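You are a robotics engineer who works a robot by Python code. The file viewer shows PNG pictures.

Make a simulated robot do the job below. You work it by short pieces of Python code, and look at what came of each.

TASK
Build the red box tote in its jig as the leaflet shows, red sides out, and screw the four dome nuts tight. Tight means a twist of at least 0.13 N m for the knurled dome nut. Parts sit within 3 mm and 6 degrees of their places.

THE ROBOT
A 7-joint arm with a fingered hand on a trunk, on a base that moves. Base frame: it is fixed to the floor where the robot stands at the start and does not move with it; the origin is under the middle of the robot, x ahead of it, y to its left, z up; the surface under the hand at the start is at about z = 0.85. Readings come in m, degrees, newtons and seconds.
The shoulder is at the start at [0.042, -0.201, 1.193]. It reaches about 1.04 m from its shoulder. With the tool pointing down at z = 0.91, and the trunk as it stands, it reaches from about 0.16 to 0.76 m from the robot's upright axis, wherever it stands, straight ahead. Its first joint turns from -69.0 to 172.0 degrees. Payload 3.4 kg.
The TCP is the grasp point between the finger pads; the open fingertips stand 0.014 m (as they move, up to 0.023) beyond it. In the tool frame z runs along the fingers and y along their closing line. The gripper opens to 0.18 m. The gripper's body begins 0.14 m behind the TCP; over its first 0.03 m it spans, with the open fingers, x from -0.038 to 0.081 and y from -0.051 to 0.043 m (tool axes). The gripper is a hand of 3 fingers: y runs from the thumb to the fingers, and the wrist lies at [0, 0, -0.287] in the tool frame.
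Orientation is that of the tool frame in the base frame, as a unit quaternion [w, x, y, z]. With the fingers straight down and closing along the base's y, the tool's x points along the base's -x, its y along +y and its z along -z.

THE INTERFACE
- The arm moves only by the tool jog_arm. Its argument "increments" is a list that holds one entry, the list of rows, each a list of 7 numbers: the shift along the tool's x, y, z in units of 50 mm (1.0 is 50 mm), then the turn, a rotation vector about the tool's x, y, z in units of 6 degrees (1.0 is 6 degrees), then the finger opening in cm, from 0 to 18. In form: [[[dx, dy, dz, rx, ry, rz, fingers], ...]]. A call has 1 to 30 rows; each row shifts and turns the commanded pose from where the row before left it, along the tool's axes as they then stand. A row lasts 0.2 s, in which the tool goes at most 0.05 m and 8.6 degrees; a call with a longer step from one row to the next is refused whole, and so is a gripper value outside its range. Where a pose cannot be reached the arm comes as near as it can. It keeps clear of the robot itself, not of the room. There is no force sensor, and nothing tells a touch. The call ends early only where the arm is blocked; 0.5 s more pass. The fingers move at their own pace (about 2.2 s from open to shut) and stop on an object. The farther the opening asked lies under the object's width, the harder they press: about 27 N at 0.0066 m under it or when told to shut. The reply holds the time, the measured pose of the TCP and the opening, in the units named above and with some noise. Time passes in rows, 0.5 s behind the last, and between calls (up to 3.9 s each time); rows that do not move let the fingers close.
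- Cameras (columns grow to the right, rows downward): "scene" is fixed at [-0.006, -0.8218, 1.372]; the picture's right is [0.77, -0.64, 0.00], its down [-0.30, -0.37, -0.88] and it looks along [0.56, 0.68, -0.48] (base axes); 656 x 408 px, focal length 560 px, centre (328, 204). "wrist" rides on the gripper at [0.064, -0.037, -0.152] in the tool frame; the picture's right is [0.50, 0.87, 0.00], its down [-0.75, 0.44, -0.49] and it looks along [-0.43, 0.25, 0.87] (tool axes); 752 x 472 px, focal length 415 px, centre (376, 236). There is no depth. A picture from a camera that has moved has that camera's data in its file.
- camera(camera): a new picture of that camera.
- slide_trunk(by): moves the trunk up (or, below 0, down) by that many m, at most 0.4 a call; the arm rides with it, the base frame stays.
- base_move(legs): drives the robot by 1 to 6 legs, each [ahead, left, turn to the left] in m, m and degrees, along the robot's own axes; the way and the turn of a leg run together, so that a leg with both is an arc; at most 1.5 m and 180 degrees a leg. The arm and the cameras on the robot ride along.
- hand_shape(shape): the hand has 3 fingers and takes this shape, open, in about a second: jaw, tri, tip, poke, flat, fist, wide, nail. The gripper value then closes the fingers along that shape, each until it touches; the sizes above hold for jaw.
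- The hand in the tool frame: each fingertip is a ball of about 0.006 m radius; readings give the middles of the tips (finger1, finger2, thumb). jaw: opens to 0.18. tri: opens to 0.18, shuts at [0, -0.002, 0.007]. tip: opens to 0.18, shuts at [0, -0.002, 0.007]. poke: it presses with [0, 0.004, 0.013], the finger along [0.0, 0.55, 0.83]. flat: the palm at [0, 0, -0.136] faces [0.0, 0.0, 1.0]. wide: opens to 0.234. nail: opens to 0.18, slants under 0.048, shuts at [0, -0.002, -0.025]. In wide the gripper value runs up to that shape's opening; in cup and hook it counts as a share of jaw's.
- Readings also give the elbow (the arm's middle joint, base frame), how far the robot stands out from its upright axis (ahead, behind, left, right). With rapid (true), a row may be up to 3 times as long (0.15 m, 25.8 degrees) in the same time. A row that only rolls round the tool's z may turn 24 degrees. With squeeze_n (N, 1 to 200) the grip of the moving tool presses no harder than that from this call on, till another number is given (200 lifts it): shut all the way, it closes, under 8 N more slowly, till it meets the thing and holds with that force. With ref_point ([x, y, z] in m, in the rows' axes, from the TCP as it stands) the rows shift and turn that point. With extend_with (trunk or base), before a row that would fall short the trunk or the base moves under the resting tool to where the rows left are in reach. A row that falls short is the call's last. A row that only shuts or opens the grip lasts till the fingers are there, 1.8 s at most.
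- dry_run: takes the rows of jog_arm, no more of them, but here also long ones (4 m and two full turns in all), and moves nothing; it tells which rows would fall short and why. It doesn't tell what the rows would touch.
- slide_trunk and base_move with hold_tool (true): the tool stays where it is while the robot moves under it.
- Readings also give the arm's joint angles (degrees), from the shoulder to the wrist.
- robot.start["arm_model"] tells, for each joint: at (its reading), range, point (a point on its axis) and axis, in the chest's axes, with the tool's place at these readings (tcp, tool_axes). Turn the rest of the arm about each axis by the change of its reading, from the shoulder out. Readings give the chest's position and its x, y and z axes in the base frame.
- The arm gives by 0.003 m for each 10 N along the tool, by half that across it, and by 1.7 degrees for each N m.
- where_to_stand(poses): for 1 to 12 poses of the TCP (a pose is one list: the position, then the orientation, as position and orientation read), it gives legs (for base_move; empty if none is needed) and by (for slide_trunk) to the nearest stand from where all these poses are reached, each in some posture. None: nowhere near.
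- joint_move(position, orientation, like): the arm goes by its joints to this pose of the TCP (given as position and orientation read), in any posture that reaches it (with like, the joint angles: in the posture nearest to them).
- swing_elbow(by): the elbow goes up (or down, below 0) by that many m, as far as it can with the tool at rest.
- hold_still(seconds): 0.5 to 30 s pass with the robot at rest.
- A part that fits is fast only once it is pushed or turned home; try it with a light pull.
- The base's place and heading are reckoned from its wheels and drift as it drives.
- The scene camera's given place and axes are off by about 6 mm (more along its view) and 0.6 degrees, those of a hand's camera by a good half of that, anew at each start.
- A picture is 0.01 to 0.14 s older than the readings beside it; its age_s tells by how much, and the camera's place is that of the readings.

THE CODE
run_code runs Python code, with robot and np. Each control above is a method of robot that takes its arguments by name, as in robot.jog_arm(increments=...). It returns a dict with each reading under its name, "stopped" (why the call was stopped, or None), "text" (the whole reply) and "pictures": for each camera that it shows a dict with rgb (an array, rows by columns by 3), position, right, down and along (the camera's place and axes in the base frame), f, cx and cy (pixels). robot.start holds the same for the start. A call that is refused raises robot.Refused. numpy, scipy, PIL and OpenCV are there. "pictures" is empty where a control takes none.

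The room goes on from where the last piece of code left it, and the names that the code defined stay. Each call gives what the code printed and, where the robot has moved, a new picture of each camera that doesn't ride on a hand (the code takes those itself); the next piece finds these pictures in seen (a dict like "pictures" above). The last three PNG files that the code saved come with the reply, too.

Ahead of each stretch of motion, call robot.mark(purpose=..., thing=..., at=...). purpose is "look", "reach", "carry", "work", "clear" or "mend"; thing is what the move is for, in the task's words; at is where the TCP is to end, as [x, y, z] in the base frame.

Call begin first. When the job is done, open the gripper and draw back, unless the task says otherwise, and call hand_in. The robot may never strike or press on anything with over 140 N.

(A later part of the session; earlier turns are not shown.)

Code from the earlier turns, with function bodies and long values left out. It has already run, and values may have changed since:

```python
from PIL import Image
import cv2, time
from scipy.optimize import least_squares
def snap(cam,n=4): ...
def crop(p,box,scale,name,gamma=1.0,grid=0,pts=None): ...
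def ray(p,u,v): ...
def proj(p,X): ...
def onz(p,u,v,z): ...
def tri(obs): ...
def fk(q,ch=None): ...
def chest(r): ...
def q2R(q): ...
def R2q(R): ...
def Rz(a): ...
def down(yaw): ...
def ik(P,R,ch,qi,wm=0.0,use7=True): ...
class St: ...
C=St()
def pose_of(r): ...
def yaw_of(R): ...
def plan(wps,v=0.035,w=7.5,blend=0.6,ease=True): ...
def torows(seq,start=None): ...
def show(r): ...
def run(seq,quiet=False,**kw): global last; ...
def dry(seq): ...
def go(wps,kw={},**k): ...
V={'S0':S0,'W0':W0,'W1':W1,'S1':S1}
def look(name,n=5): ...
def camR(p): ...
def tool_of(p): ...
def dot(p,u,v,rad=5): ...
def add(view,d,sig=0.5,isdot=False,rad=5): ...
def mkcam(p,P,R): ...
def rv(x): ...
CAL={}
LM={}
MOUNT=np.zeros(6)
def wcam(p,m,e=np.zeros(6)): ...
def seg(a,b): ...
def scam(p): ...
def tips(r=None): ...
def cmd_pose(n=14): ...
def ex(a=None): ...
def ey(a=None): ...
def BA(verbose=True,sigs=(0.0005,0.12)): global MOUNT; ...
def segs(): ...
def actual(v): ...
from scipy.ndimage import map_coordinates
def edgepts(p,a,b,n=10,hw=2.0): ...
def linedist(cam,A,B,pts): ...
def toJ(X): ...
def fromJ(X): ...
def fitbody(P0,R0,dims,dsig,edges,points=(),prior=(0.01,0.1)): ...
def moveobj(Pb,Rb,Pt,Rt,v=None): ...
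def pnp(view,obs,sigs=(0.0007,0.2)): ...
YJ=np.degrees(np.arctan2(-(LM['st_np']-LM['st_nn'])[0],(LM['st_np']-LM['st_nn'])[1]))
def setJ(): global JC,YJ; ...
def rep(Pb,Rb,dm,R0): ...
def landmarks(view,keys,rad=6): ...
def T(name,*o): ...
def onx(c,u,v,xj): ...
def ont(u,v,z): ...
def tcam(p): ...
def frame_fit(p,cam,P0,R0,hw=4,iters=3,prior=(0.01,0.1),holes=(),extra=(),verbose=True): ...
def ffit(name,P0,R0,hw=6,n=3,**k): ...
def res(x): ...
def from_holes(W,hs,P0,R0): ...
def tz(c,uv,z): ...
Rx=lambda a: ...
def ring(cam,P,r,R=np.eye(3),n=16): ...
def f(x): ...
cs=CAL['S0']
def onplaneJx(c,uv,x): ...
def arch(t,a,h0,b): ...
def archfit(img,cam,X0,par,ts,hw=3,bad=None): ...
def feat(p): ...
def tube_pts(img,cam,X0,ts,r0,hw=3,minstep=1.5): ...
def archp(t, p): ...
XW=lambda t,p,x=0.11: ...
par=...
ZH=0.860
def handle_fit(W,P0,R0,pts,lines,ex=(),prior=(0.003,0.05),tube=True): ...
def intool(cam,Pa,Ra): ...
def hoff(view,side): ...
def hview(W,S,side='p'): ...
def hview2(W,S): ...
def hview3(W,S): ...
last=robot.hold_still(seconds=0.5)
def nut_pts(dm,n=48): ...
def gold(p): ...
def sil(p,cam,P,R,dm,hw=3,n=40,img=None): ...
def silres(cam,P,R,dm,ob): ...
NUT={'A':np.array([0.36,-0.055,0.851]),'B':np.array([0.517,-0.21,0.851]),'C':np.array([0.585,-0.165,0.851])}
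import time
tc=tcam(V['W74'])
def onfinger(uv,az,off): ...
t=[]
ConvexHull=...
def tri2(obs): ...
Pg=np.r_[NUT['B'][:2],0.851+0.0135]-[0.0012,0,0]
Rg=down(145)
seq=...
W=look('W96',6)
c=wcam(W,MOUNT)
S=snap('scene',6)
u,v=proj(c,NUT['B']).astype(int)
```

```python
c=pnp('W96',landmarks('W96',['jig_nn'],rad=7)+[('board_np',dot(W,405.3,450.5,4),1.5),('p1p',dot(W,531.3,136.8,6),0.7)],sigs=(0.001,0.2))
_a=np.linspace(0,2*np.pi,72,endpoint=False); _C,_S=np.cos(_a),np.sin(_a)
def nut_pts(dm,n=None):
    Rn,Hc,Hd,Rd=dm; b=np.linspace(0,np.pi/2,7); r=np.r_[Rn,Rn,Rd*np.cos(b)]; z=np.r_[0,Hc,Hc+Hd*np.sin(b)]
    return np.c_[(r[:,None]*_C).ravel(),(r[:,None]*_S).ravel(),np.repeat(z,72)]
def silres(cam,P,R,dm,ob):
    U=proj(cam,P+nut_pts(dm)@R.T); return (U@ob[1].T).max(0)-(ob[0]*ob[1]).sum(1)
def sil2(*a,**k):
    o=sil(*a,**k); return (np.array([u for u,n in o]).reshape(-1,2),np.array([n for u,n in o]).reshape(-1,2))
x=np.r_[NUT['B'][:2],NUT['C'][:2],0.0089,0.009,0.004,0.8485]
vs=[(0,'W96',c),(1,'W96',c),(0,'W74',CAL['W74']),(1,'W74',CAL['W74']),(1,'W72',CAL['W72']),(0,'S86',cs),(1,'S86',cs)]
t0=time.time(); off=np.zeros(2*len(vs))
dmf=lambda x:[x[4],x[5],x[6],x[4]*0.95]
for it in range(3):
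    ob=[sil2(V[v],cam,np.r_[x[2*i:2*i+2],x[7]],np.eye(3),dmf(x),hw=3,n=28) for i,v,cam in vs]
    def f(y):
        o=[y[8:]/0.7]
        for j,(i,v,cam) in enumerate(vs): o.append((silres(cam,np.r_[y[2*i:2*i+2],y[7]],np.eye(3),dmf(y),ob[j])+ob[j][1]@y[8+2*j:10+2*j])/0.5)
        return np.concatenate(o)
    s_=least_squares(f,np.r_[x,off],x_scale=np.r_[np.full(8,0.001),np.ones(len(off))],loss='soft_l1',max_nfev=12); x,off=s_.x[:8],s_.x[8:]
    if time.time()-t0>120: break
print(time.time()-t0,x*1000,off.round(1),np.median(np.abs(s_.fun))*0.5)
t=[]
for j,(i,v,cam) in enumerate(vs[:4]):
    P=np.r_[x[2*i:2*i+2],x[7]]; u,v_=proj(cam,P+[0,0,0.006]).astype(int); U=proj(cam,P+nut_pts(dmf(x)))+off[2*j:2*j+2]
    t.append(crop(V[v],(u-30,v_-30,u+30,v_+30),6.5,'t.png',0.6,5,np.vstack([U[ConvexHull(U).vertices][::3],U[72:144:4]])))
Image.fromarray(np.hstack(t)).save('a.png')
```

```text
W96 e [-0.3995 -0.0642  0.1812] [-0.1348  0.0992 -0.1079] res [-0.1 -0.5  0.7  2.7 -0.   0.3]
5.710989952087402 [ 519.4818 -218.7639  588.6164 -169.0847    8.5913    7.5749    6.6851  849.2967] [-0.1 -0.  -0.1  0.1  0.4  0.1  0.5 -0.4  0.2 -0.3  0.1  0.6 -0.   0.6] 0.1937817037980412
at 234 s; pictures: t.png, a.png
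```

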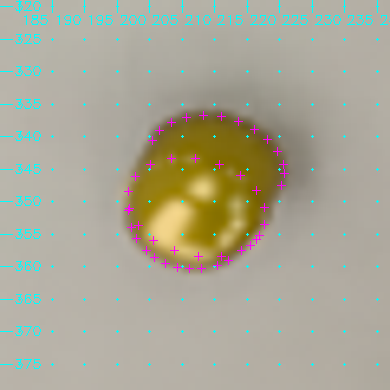

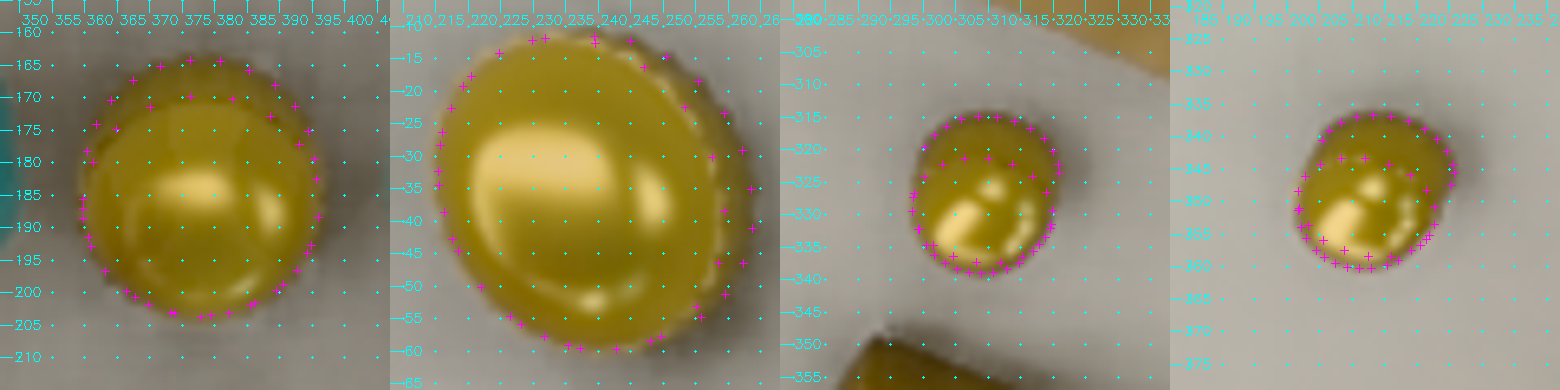

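```python
DM=dmf(x); ZTAB=0.8491; NUT['B']=np.r_[x[:2],ZTAB]; NUT['C']=np.r_[x[2:4],ZTAB]; NUT['A'][2]=ZTAB
Pa,Ra=actual('W96'); nt=Ra.T@(NUT['B']-Pa); print('nut base in tool',nt*1000)
d=Ra@(nt-[0,0,0.0131]); 
go([(C.P+np.r_[d[:2],d[2]+0.008],None,None,0.009),(C.P+d,None,2.5,0.004)],blend=0.4)
def nutfit(name,P0,R0=np.diag([1,-1,-1.]),zsig=0.001,n=3,hw=4,tilt=False,show=True):
    W=look(name,n); tc=tcam(W); P=np.array(P0,float); R=R0
    for it in range(3):
        ob=sil2(W,tc,P,R,DM,hw=hw if it==0 else 2,n=36)
        f=lambda y: np.r_[silres(tc,y[:3],rv([y[3],y[4],0])@R0,DM,ob)/0.5,(y[2]-P0[2])/zsig,y[3:]/(0.1 if tilt else 0.001)]
        s_=least_squares(f,np.r_[P,0,0],x_scale=0.001,loss='soft_l1',max_nfev=10); P=s_.x[:3]; R=rv([s_.x[3],s_.x[4],0])@R0
    print('nut in tool',P*1000,'n',len(ob[0]),'mad',np.median(np.abs(s_.fun))*0.5,np.degrees(s_.x[3:]))
    if show:
        U=proj(tc,P+nut_pts(DM)@R.T); u,v=proj(tc,P-[0,0,0.005]).astype(int); crop(W,(u-60,v-55,u+60,v+55),8,'a.png',0.6,10,np.vstack([U[ConvexHull(U).vertices][::3],U[72:144:4]]))
    return P,R
Pn_,Rn_=nutfit('W97',[0,0,0.0131],zsig=0.0007); print(last['fingertips'])
```

```text
nut base in tool [ 0.1668  0.1173 35.4474]
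t 235.4 P [ 0.5209 -0.2199  0.8643] err mm [ 2.5 -0.9  0.1] rot err [-0.18 -0.18  0.09] yaw 145.1 gap 0.0263 q [66.8, 66.8, -81.6, 87.4, -99.3, 76.0, -34.1] stopped None
nut in tool [ 1.0232 -0.1852 11.2914] n 36 mad 0.29545172691189237 [0.0007 0.0021]
[[0.0162, 0.0094, 0.0076], [-0.0166, 0.0091, 0.0072], [-0.0001, -0.0196, 0.0068]]
at 235 s; pictures: scene, a.png
```

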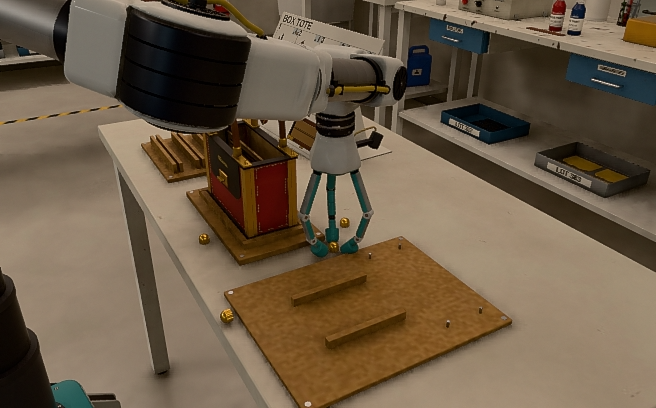

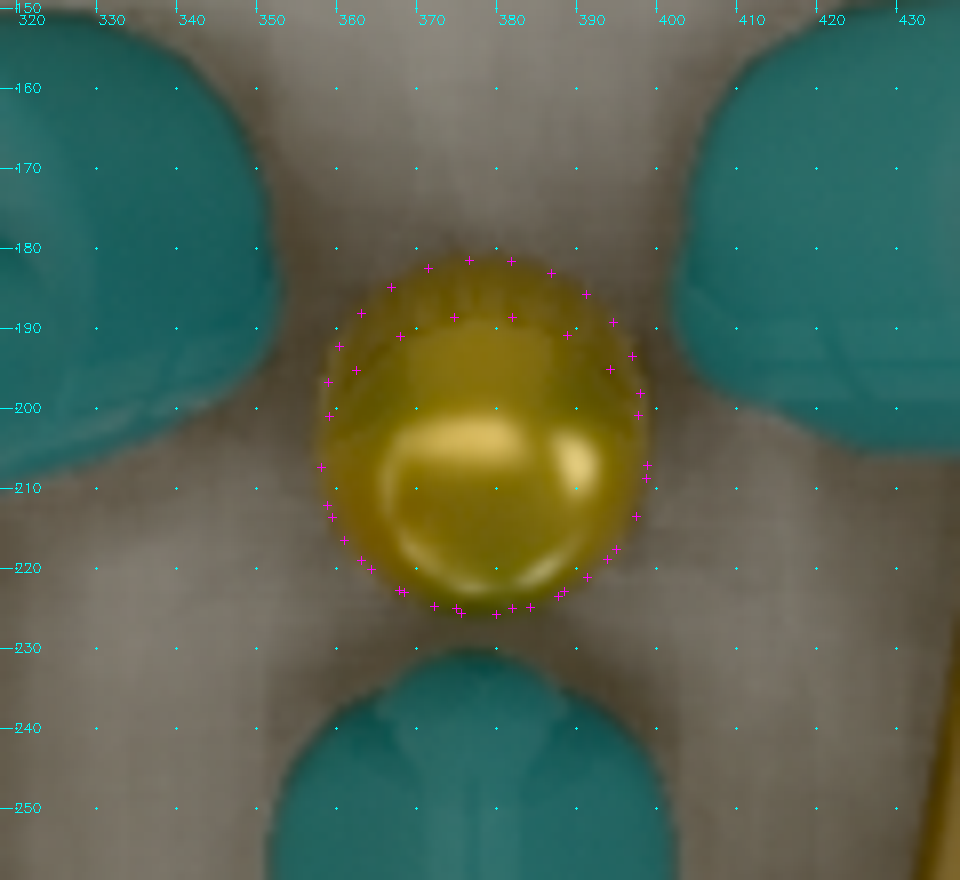

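```python
DM=[0.0088,0.0084,0.006,0.0084]
P1=C.P-[0,0,0.001]
run([(P1,C.R,2.5),(P1,C.R,0.0)],squeeze_n=8); print(last['fingertips'])
robot.mark(purpose='carry',thing='dome nut',at=(LM['st_pn']+[0,0,0.012]).tolist())
go([(C.P+[0,0,0.012],None,None,0.006)],blend=0.4); print(last['fingertips'])
Pn_,Rn_=nutfit('W98',[0,0,0.012],zsig=0.0005)
S=snap('scene',6); crop(S,(305,215,365,265),14,'b.png',0.7,5);
```

```text
t 236.4 P [ 0.5206 -0.2194  0.8648] err mm [ 2.2 -0.4  1.6] rot err [-0.1  -0.33  0.09] yaw 145.1 gap 0.0134 q [66.8, 66.8, -81.6, 87.5, -99.3, 76.0, -34.1] stopped None
[[0.0123, 0.0076, 0.0085], [-0.0128, 0.007, 0.0069], [0.0003, -0.0136, 0.0078]]
t 237.5 P [ 0.5198 -0.2182  0.875 ] err mm [ 1.4  0.8 -0.2] rot err [-0.18 -0.18  0.09] yaw 145.1 gap 0.0161 q [67.5, 67.3, -81.1, 88.3, -99.1, 77.2, -33.9] stopped None
[[0.0098, 0.0058, 0.0072], [-0.0122, 0.0069, 0.0071], [0.0005, -0.0121, 0.0051]]
nut in tool [ 1.1673 -0.0483 11.6757] n 14 mad 0.20647430466385686 [0.0005 0.0004]
at 238 s; pictures: scene, a.png, b.png
```

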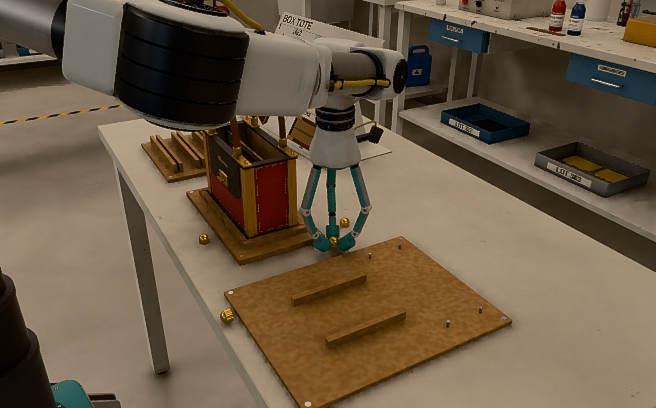

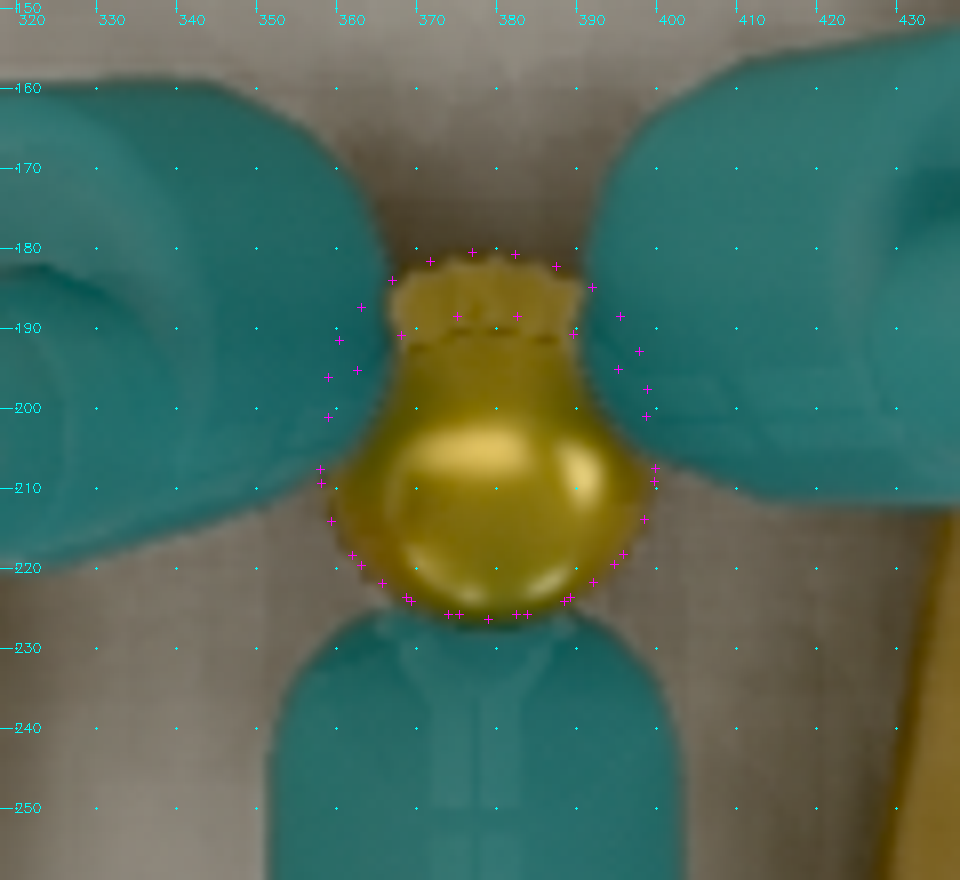

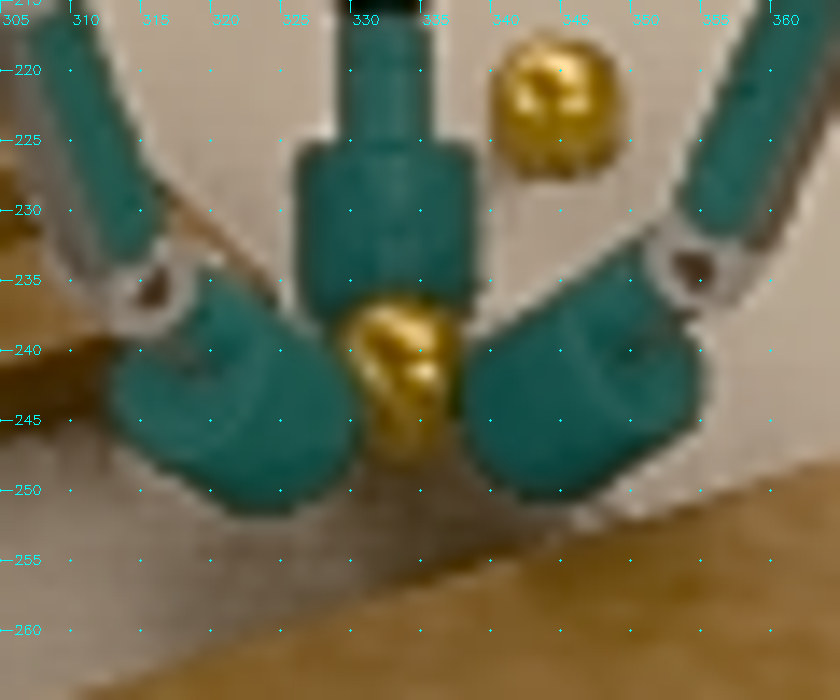

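```python
W=V['W98']; c=wcam(W,MOUNT)
c=pnp('W98',landmarks('W98',['jig_nn'],rad=7)+[('p1p',dot(W,*proj(c,LM['p1p']),6),0.7),(NUT['C']+[0,0,0.0065],np.array([(sil2(W,c,NUT['C'],np.eye(3),DM,n=36)[0]).mean(0)])[0],1.5)],sigs=(0.001,0.2))
Pa,Ra=actual('W98'); print(Pa,tool_of(W)[0],last['position'])
def topv(S,u,v0):
    col=gold(S)[int(v0)-4:int(v0)+5,int(u)-1:int(u)+2].mean(1); return np.round(col,2), int(v0)-4
print(topv(S,333.5,237),topv(V['S96'],333.5,241))
for z in(0.012,0.014,0.016):
    # keep the wrist ray, vary depth
    tc=tcam(W); X=tc['position']+(Pn_-[0,0,0.005]-tc['position'])*((z-0.005-tc['position'][2])/(Pn_[2]-0.005-tc['position'][2]))+[0,0,0.005]
    U=proj(cs,Pa+Ra@X+nut_pts(DM)); print(z,X*1000,U[:,1].min(),U[:,1].max(),(U[:,0].min()+U[:,0].max())/2)
U=proj(cs,NUT['B']+nut_pts(DM)); print(U[:,1].min(),U[:,1].max(),(U[:,0].min()+U[:,0].max())/2)
```

```text
W98 e [-0.8623 -1.282  -0.3229] [-0.0248  0.0431 -0.0692] res [-0.1 -0.   0.2 -0.2  0.9  0.7]
[ 0.5189 -0.2187  0.8736] [ 0.5198 -0.2174  0.8739] [0.5198, -0.2182, 0.875]
(array([-0.43, -0.38, -0.02,  0.58,  0.52,  0.52,  0.75,  0.87,  0.7 ]), 233) (array([0.16, 0.16, 0.16, 0.19, 0.36, 0.63, 0.47, 0.73, 0.88]), 237)
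0.012 [ 1.0363  0.0287 12.    ] 234.932037572298 245.93400696037583 334.2302115272421
0.014 [ 0.2285  0.5036 14.    ] 236.10634868181907 247.1114141994437 333.77819650523475
0.016 [-0.5792  0.9786 16.    ] 237.2794833549416 248.28763321581204 333.3266349020185
241.09305503240518 252.06901179389746 333.77031640278216
at 238 s; pictures: none, as the robot has not moved
```

```python
Pn_=np.array([0.0004,0.00035,0.0135])
def fingerpts(P,R,gap):
    rb=gap*0.005+0.006; J=np.array([[rb,0.007],[rb+0.027,-0.020],[0.055+0.6*(rb-0.009),-0.070],[0.030,-0.14]]); o=[]
    for az in(30,150,-90):
        u=np.array([np.cos(np.radians(az)),np.sin(np.radians(az)),0])
        for a,b in zip(J[:-1],J[1:]):
            for f in np.linspace(0,1,12): q=a+(b-a)*f; o.append(u*q[0]+[0,0,q[1]])
    return P+np.array(o)@R.T
ZTABTOP=1.0035
HP=[]
for s_ in('p','n'):
    m=(LM['st_%sp'%s_]+LM['st_%sn'%s_])/2; m[2]=ZTABTOP
    HP+=[m+Rz(YJ)@(archp(t,par)-[0,0,ZH]) for t in np.linspace(-1.571,1.571,90)]+[m+Rz(YJ)@[0,sg*0.0596,z] for sg in(-1,1) for z in np.linspace(0,0.025,12)]
HP=np.array(HP)
def clr(P,R,gap): 
    F=fingerpts(P,R,gap); return np.sqrt(((F[:,None]-HP[None])**2).sum(2).min())*1000-5.3
for psi in(150,145,142,140,80,78,75,70):
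    print(psi,[round(clr(LM['st_pn']+[0,0,dz],down(psi),g),1) for dz in(0.007,0.0135,0.025,0.036) for g in(1.5,2.5)])
Rg=down(144); Pg=LM['st_pn']+[0,0,0.021]-Rg@Pn_
seq=plan([(np.r_[C.P[:2],0.97],None,None,0.03),(fromJ([0.066,-0.145,1.045]),Rg,None,0.03),(Pg+[0,0,0.004],None,None,0.02),(Pg,None,None,0.005)],blend=0.7)
for P_,R_,g_ in seq: print(np.round(toJ(P_)*1000),round(clr(P_,R_,1.5)),end=' ')
dry(seq)
```

```text
150 [np.float64(7.3), np.float64(7.3), np.float64(7.5), np.float64(7.4), np.float64(8.3), np.float64(7.8), np.float64(10.3), np.float64(9.2)]
145 [np.float64(10.2), np.float64(10.2), np.float64(10.4), np.float64(10.2), np.float64(11.2), np.float64(10.7), np.float64(13.1), np.float64(12.1)]
142 [np.float64(11.9), np.float64(11.9), np.float64(12.1), np.float64(12.0), np.float64(12.9), np.float64(12.5), np.float64(14.7), np.float64(13.8)]
140 [np.float64(13.1), np.float64(13.1), np.float64(13.2), np.float64(13.1), np.float64(14.0), np.float64(13.5), np.float64(15.7), np.float64(14.8)]
80 [np.float64(13.2), np.float64(13.2), np.float64(13.3), np.float64(13.2), np.float64(14.1), np.float64(13.6), np.float64(15.8), np.float64(14.9)]
78 [np.float64(12.0), np.float64(12.0), np.float64(12.2), np.float64(12.1), np.float64(13.0), np.float64(12.6), np.float64(14.8), np.float64(13.9)]
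75 [np.float64(10.3), np.float64(10.3), np.float64(10.5), np.float64(10.3), np.float64(11.3), np.float64(10.8), np.float64(13.2), np.float64(12.2)]
70 [np.float64(7.4), np.float64(7.4), np.float64(7.6), np.float64(7.5), np.float64(8.4), np.float64(7.9), np.float64(10.4), np.float64(9.3)]
[  77. -173.  890.] 86 [  77. -173.  914.] 82 [  77. -173.  943.] 79 [  76. -170.  972.] 77 [  73. -162.  999.] 73 [  69. -152. 1024.] 66 [  63. -139. 1041.] 55 [  54. -123. 1047.] 40 [  46. -108. 1048.] 24 [  42.  -99. 1047.] 15 [  41.  -97. 1045.] 13 11 rows: every row is in reach
fingertips at the last pose, as now bent (base frame): [[0.502, -0.149, 1.039], [0.483, -0.136, 1.039], [0.504, -0.128, 1.04]]
at 238 s; pictures: scene
```

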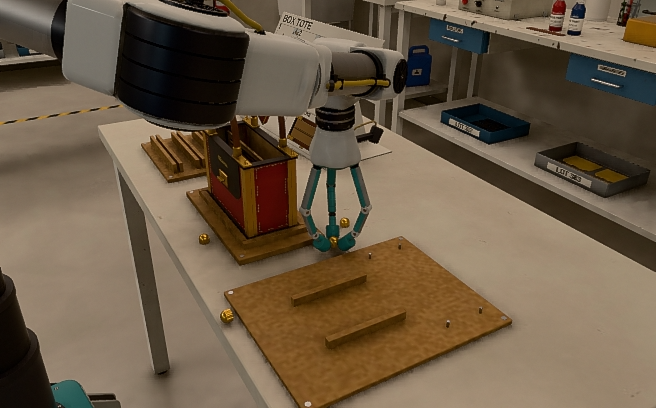

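```python
run(seq); print(last['fingertips'])
W=look('W99',6); c=wcam(W,MOUNT); S=snap('scene',6); V['S99']=S
crop(W,(0,0,752,472),2,'c.png',0.6,0,[proj(c,X) for X in [LM[k] for k in LM if k[:2] in('st','ji','bo')] if (X-c['position'])@c['along']>0.05])
crop(W,(320,135,440,245),9,'a.png',0.6,10,ring(c,LM['st_pn'],0.0019,n=8))
crop(S,(262,112,322,168),16,'b.png',0.7,5,[proj(cs,LM['st_pn'])]);
```

```text
t 240.2 P [ 0.4965 -0.1367  1.0461] err mm [0.6 1.2 0.8] rot err [0.14 0.07 0.36] yaw 144.4 gap 0.0153 q [81.3, 65.7, -74.9, 102.1, -92.6, 97.3, -18.8] stopped None
[[0.01, 0.0071, 0.0072], [-0.0107, 0.0072, 0.0072], [0.0005, -0.0121, 0.0067]]
at 240 s; pictures: scene, c.png, a.png, b.png
```

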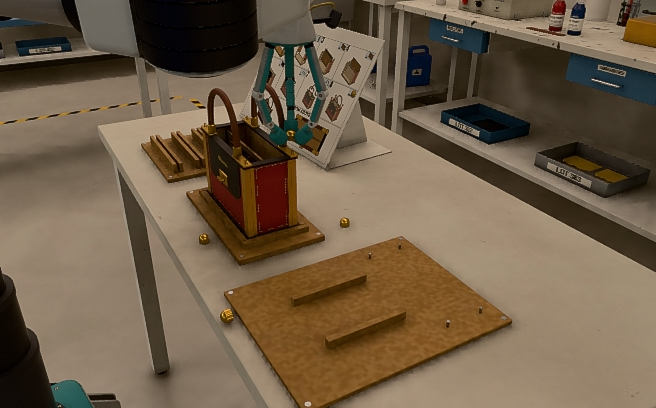

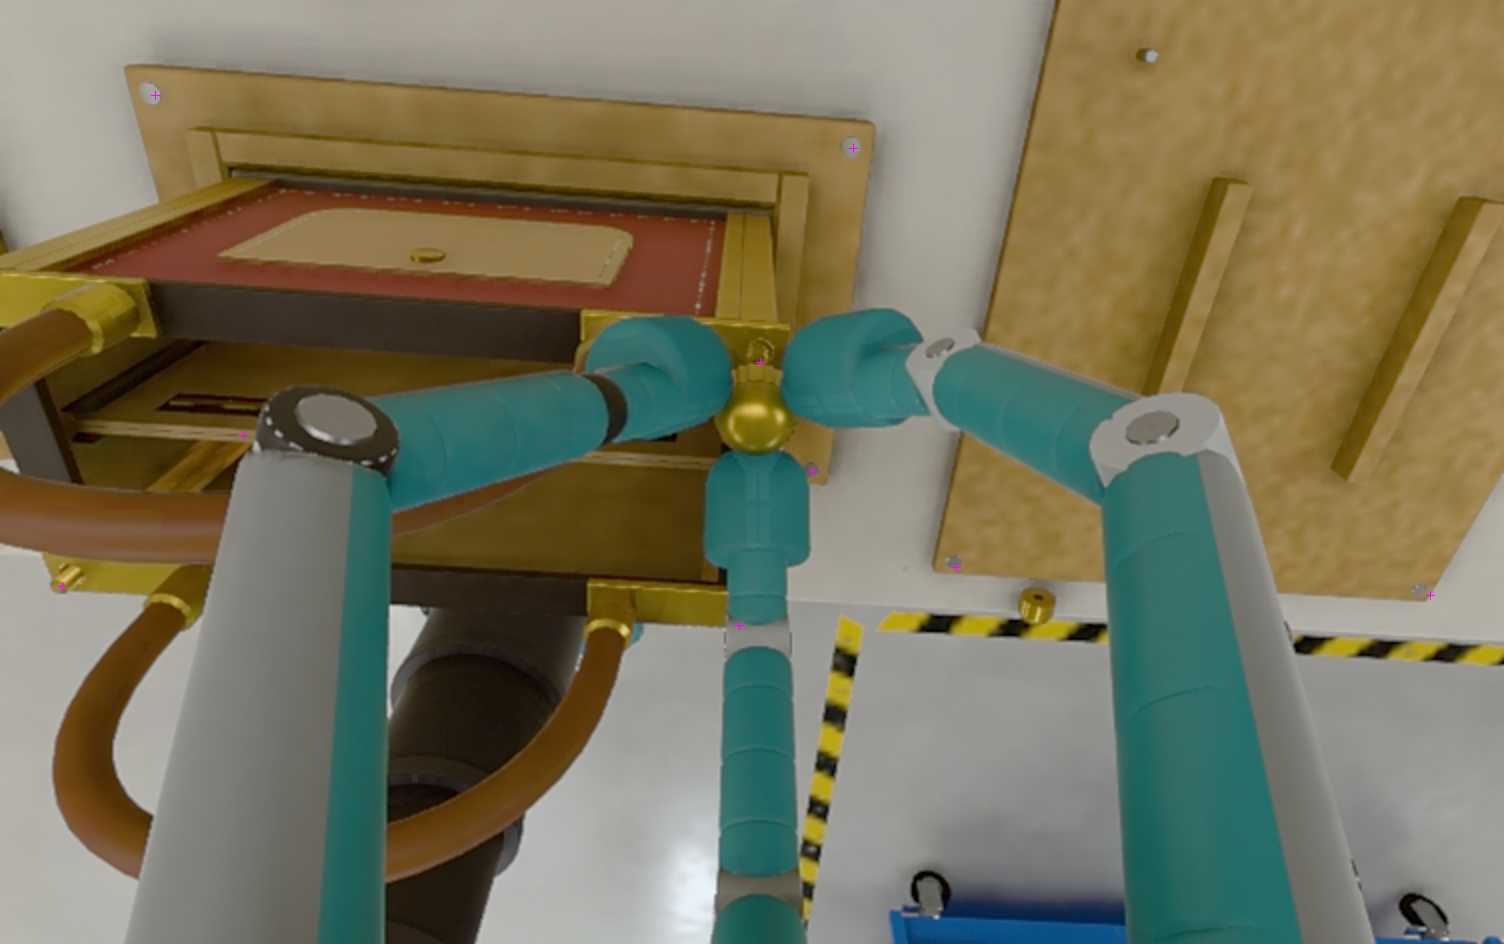

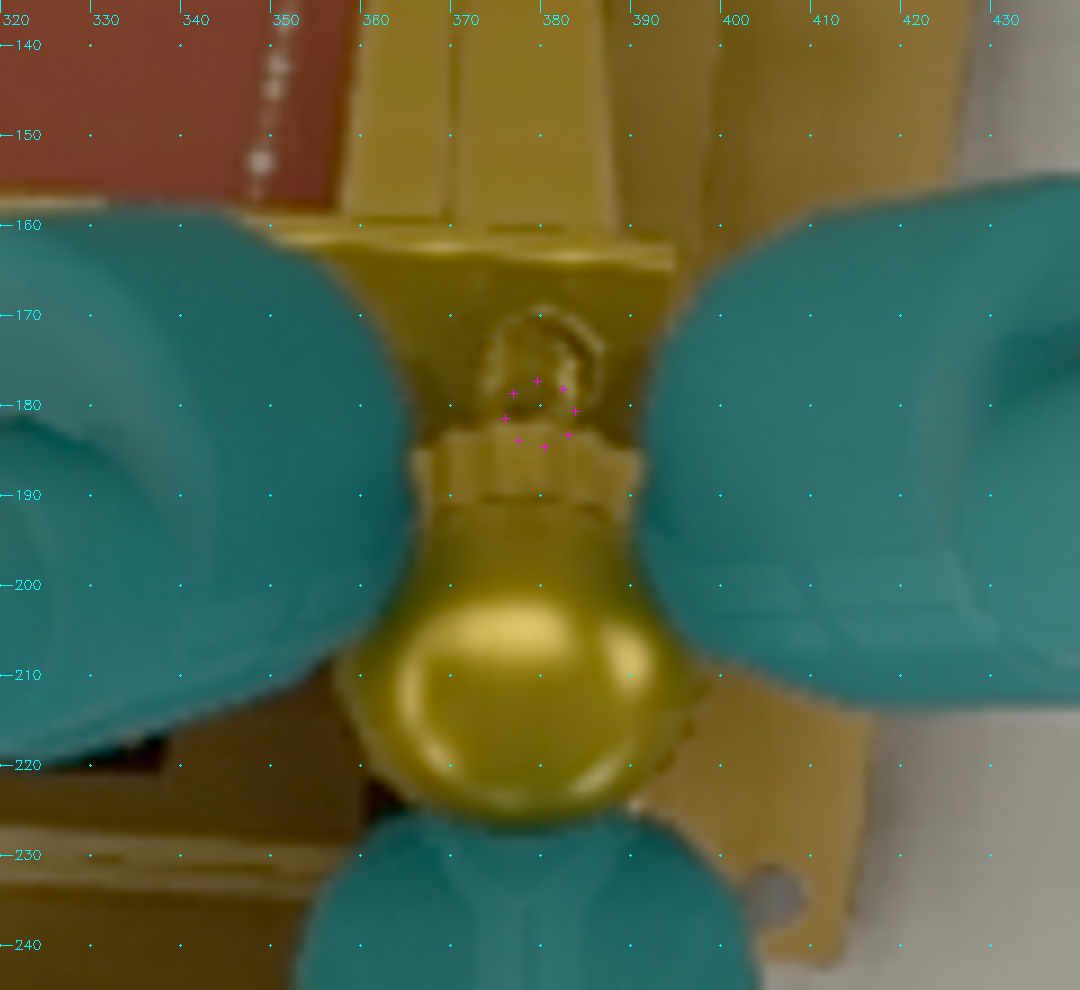

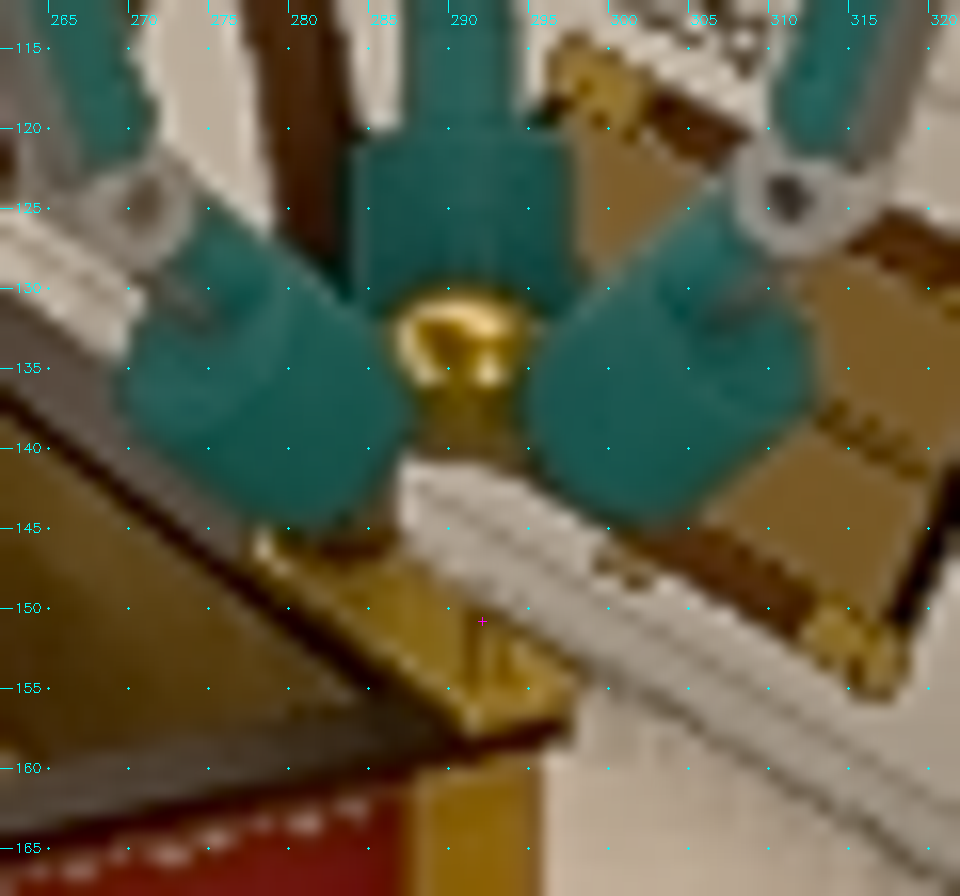

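```python
obs=landmarks('W99',['jig_pn','jig_pp','jig_nn'],rad=6); print(obs)
c=pnp('W99',obs+[(LM['st_pn']-[0,0,0.0073],(379.0,175.9),0.7),('st_np',(29.5,294),1.0)],sigs=(0.001,0.25)); Pa,Ra=actual('W99')
def nut_from_marks(W,uc,vbase,vrim,vdome,z0,zs=0.0007,ex=None):
    tc=tcam(W)
    def f(y):
        U=proj(tc,y+nut_pts(DM)@np.diag([1,-1,-1.])); o=[((U[:,0].min()+U[:,0].max())/2-uc)/0.3,(U[:72,1].min()-vbase)/0.6,(U[72:144,1].min()-vrim)/0.6,(U[:,1].max()-vdome)/0.6,(y[2]-z0)/zs]
        if ex: o+=ex(y)
        return np.array(o)
    s_=least_squares(f,np.array([0,0,z0]),x_scale=0.001,max_nfev=15); print('nut in tool',s_.x*1000,s_.fun.round(1)); return s_.x
def ex(y):
    U=proj(cs,Pa+Ra@y+nut_pts(DM)); return [(U[:,1].min()-130.1)/0.4,((U[:,0].min()+U[:,0].max())/2-290.9)/0.4]
Pn_=nut_from_marks(W,377.3,182.0,190.3,227,0.0135,ex=ex)
print('nut - stud tip (J)',(Pa+Ra@Pn_-LM['st_pn'])@Rz(YJ)*1000,'tool tilt',np.degrees(Ra[:2,2]),Pa-C.P)
crop(W,(350,155,410,235),12,'a.png',0.6,10,ring(c,LM['st_pn'],0.0019,n=8)+ring(c,LM['st_pn']-[0,0,0.0073],0.0025,n=12)+list(proj(tcam(W),Pn_+nut_pts(DM)@np.diag([1,-1,-1.]))[:144:4]));
```

```text
[('jig_pn', (np.float64(426.15), np.float64(73.66)), 0.25), ('jig_pp', (np.float64(75.66), np.float64(46.82)), 0.25), ('jig_nn', (np.float64(402.8), np.float64(238.08)), 0.25)]
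W99 e [-0.3963 -0.7324 -0.544 ] [-0.146  -0.2544  0.3245] res [-3.5  6.3 -1.1 -1.3  7.7 -5.2 -1.  -0.3 -3.2 -1.4]
nut in tool [-0.3503  0.0301 13.1874] [-0.1  0.2 -0.9  0.8 -0.4  0.7  0.2]
nut - stud tip (J) [-1.1117  0.4585 20.4885] tool tilt [ 0.2704 -0.0291] [-0.0007 -0.     -0.0008]
at 240 s; pictures: a.png
```

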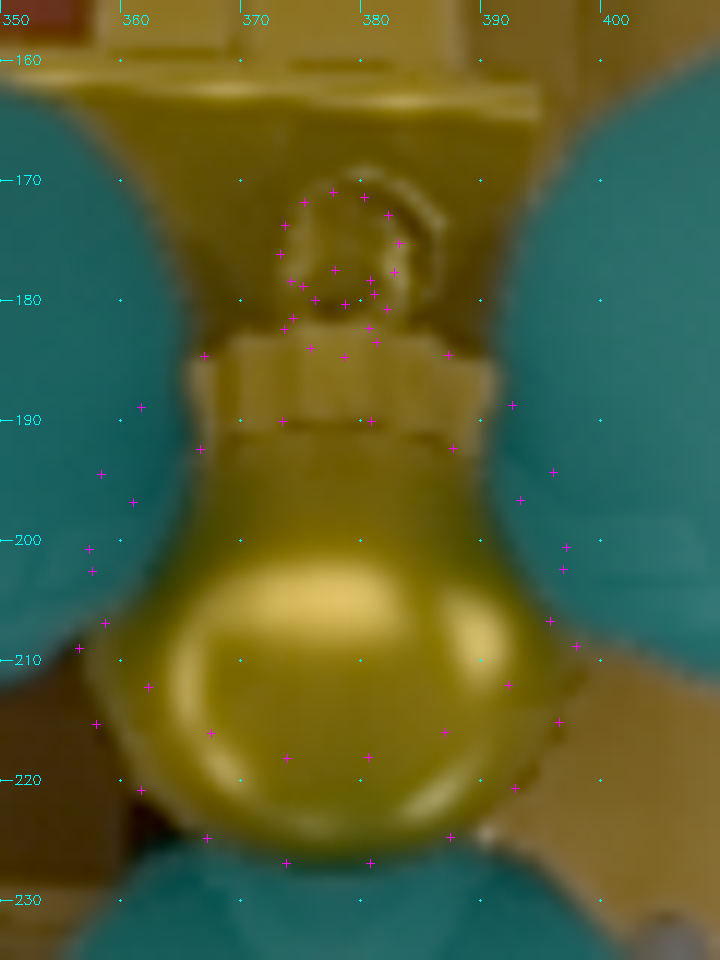

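```python
c=pnp('W99',obs[:2]+[('jig_nn',(405.8,234.8),0.4),(LM['st_pn']-[0,0,0.0073],(379.0,175.9),0.5),('st_np',(29.5,294),1.5)],sigs=(0.001,0.25)); Pa,Ra=actual('W99')
Pn_=nut_from_marks(W,377.3,182.0,190.3,227,0.0135,ex=ex)
off=Pa+Ra@Pn_-LM['st_pn']; print('nut - stud tip (J)',off@Rz(YJ)*1000)
go([(C.P-np.r_[off[:2],0.006],None,None,0.006),(C.P-off+[0,0,0.0028],None,None,0.005)],blend=0.4)
W=look('W100',6); c=wcam(W,MOUNT); S=snap('scene',6); V['S100']=S
crop(W,(0,0,752,472),2,'c.png',0.6,0,[proj(c,X) for X in [LM[k] for k in LM if k[:2] in('st','ji','bo')] if (X-c['position'])@c['along']>0.05])
crop(W,(320,135,440,245),9,'a.png',0.6,10)
crop(S,(272,128,312,168),22,'b.png',0.7,2,[proj(cs,LM['st_pn'])]);
```

```text
W99 e [ 0.1169 -0.3301 -0.5053] [-0.0623  0.2073  0.0174] res [-0.8 -0.4  0.3 -0.2  0.4  1.   0.4  0.1  0.1 -0.3]
nut in tool [-0.4055  0.0628 13.3228] [-0.1  0.2 -0.8  0.8 -0.3  0.5  0.2]
nut - stud tip (J) [-0.8485  0.9407 20.3947]
t 241.5 P [ 0.4968 -0.1378  1.0286] err mm [0.2 1.1 0.9] rot err [0.25 0.04 0.36] yaw 144.4 gap 0.015 q [79.7, 65.9, -75.4, 102.0, -93.6, 95.5, -19.1] stopped None
at 242 s; pictures: scene, c.png, a.png, b.png
```

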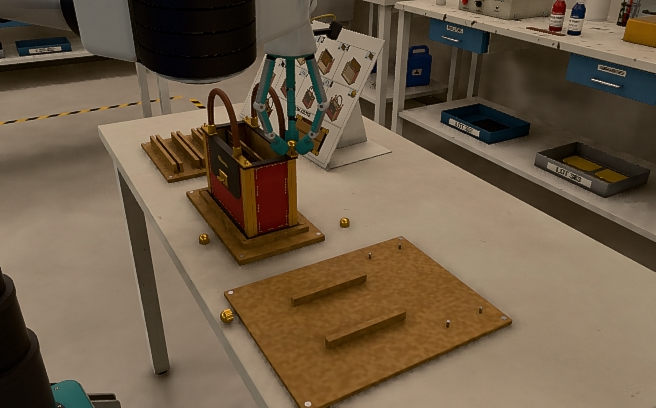

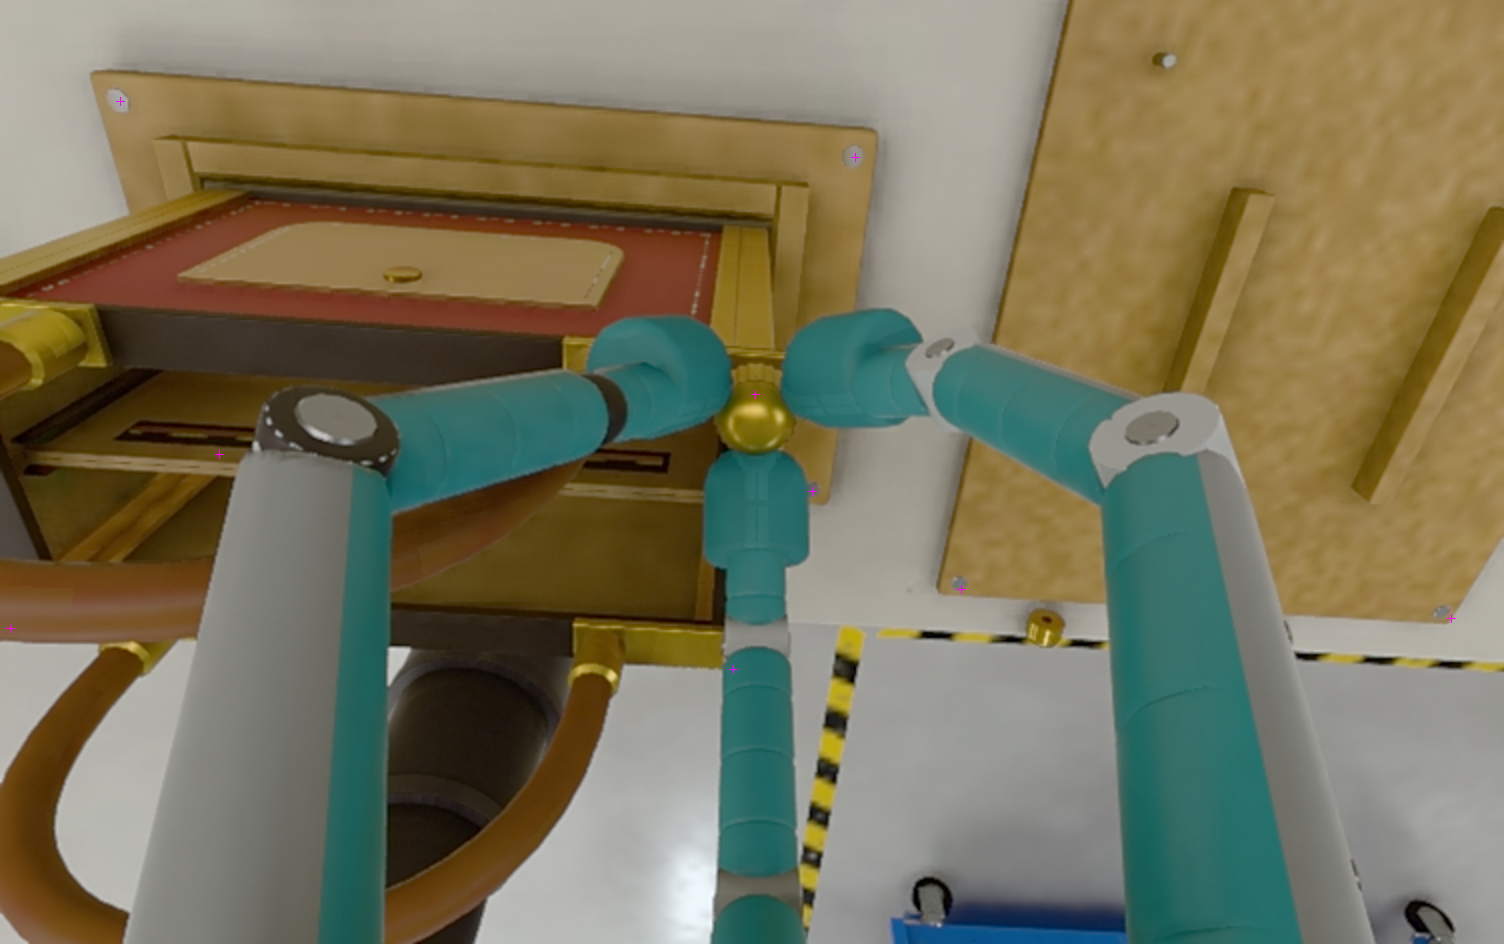

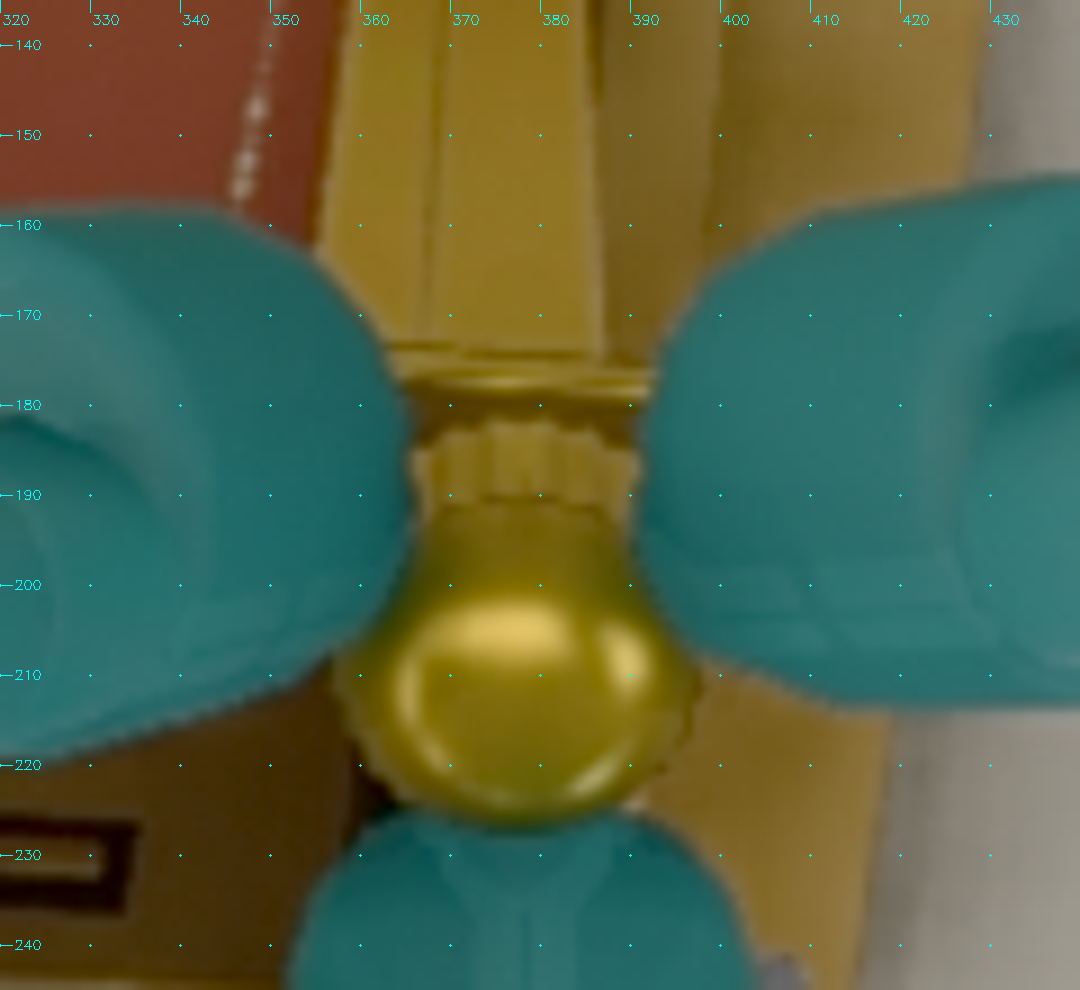

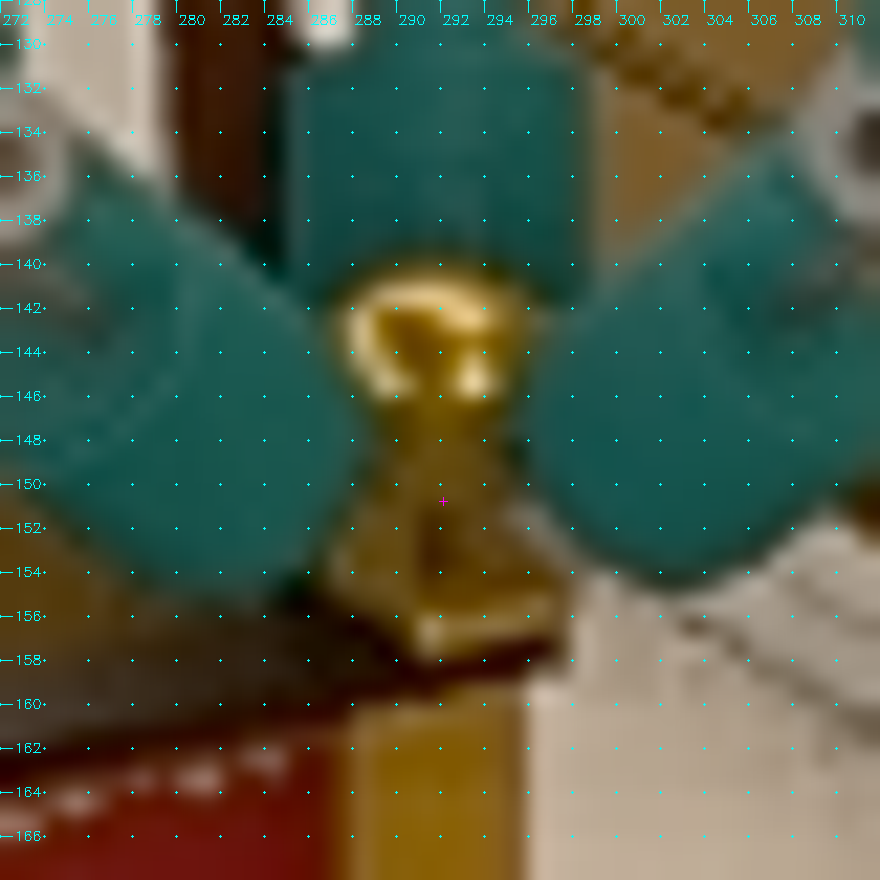

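```python
EE={}
def pnp2(view,obs,e0=np.zeros(6),sigs=(0.0008,0.1),quiet=False):
    p=V[view]
    def f(e):
        c=wcam(p,MOUNT,e)
        return np.concatenate([(e[:3]-e0[:3])/sigs[0],(e[3:]-e0[3:])/np.radians(sigs[1])]+[(proj(c,LM[k] if isinstance(k,str) else k)-np.array(uv))/sg for k,uv,sg in obs])
    s=least_squares(f,e0,x_scale=0.001,loss='soft_l1',max_nfev=30);CAL[view]=wcam(p,MOUNT,s.x);EE[view]=s.x
    if not quiet: print(view,'e',s.x[:3]*1000,np.degrees(s.x[3:]),'res',np.round(s.fun[6:],1))
    return CAL[view]
def ortho(p,cam,X,h=0.006,res=0.0002):
    g=np.arange(-h,h+1e-9,res); A,B=np.meshgrid(g,g); P=X+np.c_[A.ravel(),B.ravel(),np.zeros(A.size)]; U=proj(cam,P)
    return np.stack([map_coordinates(p['rgb'][:,:,k].astype(float),[U[:,1]-.5,U[:,0]-.5],order=1,cval=0) for k in range(3)],-1).reshape(len(g),len(g),3).astype(np.float32)
def track(ref,cur,cam,X,h=0.004,srch=0.003,res=0.0002):
    a=ortho(V[ref],CAL[ref],X,h,res); b=ortho(V[cur],cam,X,h+srch,res)
    r=cv2.matchTemplate(b,a,cv2.TM_CCOEFF_NORMED); j,i=np.unravel_index(r.argmax(),r.shape)
    if not(0<i<r.shape[1]-1 and 0<j<r.shape[0]-1): return None,0
    di=0.5*(r[j,i-1]-r[j,i+1])/(r[j,i-1]-2*r[j,i]+r[j,i+1]); dj=0.5*(r[j-1,i]-r[j+1,i])/(r[j-1,i]-2*r[j,i]+r[j+1,i])
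    n=(r.shape[0]-1)/2; return proj(cam,X+[(i+di-n)*res,(j+dj-n)*res,0]),r.max()
def relocate(ref,cur,Xs,minq=0.85,quiet=False,sigs=(0.0008,0.1)):
    cam=wcam(V[cur],MOUNT,EE[ref]); obs=[]; qs=[]
    for X in Xs:
        if (X-cam['position'])@cam['along']<0.05: continue
        uv,q=track(ref,cur,cam,X,h=0.004 if X[2]>0.95 else 0.006); qs.append(round(float(q),2))
        if q>minq: obs.append((X,uv,0.3))
    if not quiet: print('match',qs)
    return pnp2(cur,obs,EE[ref],sigs=sigs,quiet=quiet)
c=pnp2('W99',obs[:2]+[('jig_nn',(405.8,234.8),0.4),(LM['st_pn']-[0,0,0.0073],(379.0,175.9),0.5),('st_np',(29.5,294),1.5)],sigs=(0.001,0.25))
FT_pn=[LM['jig_pn'],LM['jig_pp'],tz(c,(291,157.5),ZTABTOP),tz(c,(294,290),ZTABTOP),tz(c,(293.5,305),ZTABTOP),tz(c,(73,141),ZTABTOP),tz(c,(78,168),ZTABTOP),tz(c,(477,281),0.8592)]
c=relocate('W99','W100',FT_pn); Pa,Ra=actual('W100')
Pn_=nut_from_marks(V['W100'],377.2,181.8,190.2,227,0.0133,0.0003)
off=Pa+Ra@Pn_-LM['st_pn']; print('nut - stud tip (J)',off@Rz(YJ)*1000,Pa-C.P)
```

```text
W99 e [ 0.1017 -0.3426 -0.5233] [-0.0617  0.199   0.0189] res [-0.8 -0.3  0.2 -0.1  0.4  1.1  0.4  0.1  0.  -0.3]
match [0.99, 0.99, 0.99, 0.96, 0.96, 0.99, 0.99, 0.92]
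W100 e [ 0.0518 -0.2819 -0.1081] [ 0.0237  0.187  -0.1151] res [-0.2 -0.2 -0.1 -0.3 -0.1  0.2  0.6 -0.1  0.3  0.  -0.9  0.4  0.6 -0.6 -0.6  0.8]
nut in tool [-0.3761  0.0048 13.3179] [-0.   0.3 -0.9  0.6  0.1]
nut - stud tip (J) [-0.0958 -0.0738  3.2463] [-0.0003  0.0003 -0.0003]
at 242 s; pictures: none, as the robot has not moved
```

```python
go([(C.P-[0,0,0.0045],None,None,0.002)],blend=0.3); print(last['fingertips'])
W=look('W101',4); c=relocate('W99','W101',FT_pn); Pa,Ra=actual('W101'); print('TCP - stud',(Pa-LM['st_pn'])@Rz(YJ)*1000)
S=snap('scene',6); V['S101']=S
def nview(W,S,st,prev=None):
    u,v=proj(cs,LM[st]).astype(int)
    a=crop(W,(340,160,415,240),9,'t.png',0.6,5); b=crop(S,(u-15,v-16,u+15,v+14),24,'t.png',0.7,2,[proj(cs,LM[st])])
    Image.fromarray(np.hstack([a,b])).save('a.png')
nview(W,S,'st_pn')
```

```text
t 242.5 P [ 0.4978 -0.1384  1.0233] err mm [1.2 0.5 0.1] rot err [0.14 0.07 0.36] yaw 144.4 gap 0.015 q [79.3, 65.8, -75.6, 101.9, -93.9, 95.0, -19.2] stopped None
[[0.0095, 0.0072, 0.0061], [-0.0115, 0.007, 0.0065], [-0.0001, -0.0136, 0.0068]]
match [0.98, 0.99, 0.95, 0.94, 0.97, 0.99, 0.99, 0.92]
W101 e [ 0.7531 -0.5826  0.1322] [ 0.1197  0.1915 -0.1519] res [-0.3 -0.5 -0.4  0.3  1.2  1.1 -0.3 -0.6  0.   0.6 -1.2 -0.2  1.2 -0.8 -0.1  0.4]
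TCP - stud [ 0.8121 -0.0276 11.9689]
at 242 s; pictures: scene, t.png, a.png
```

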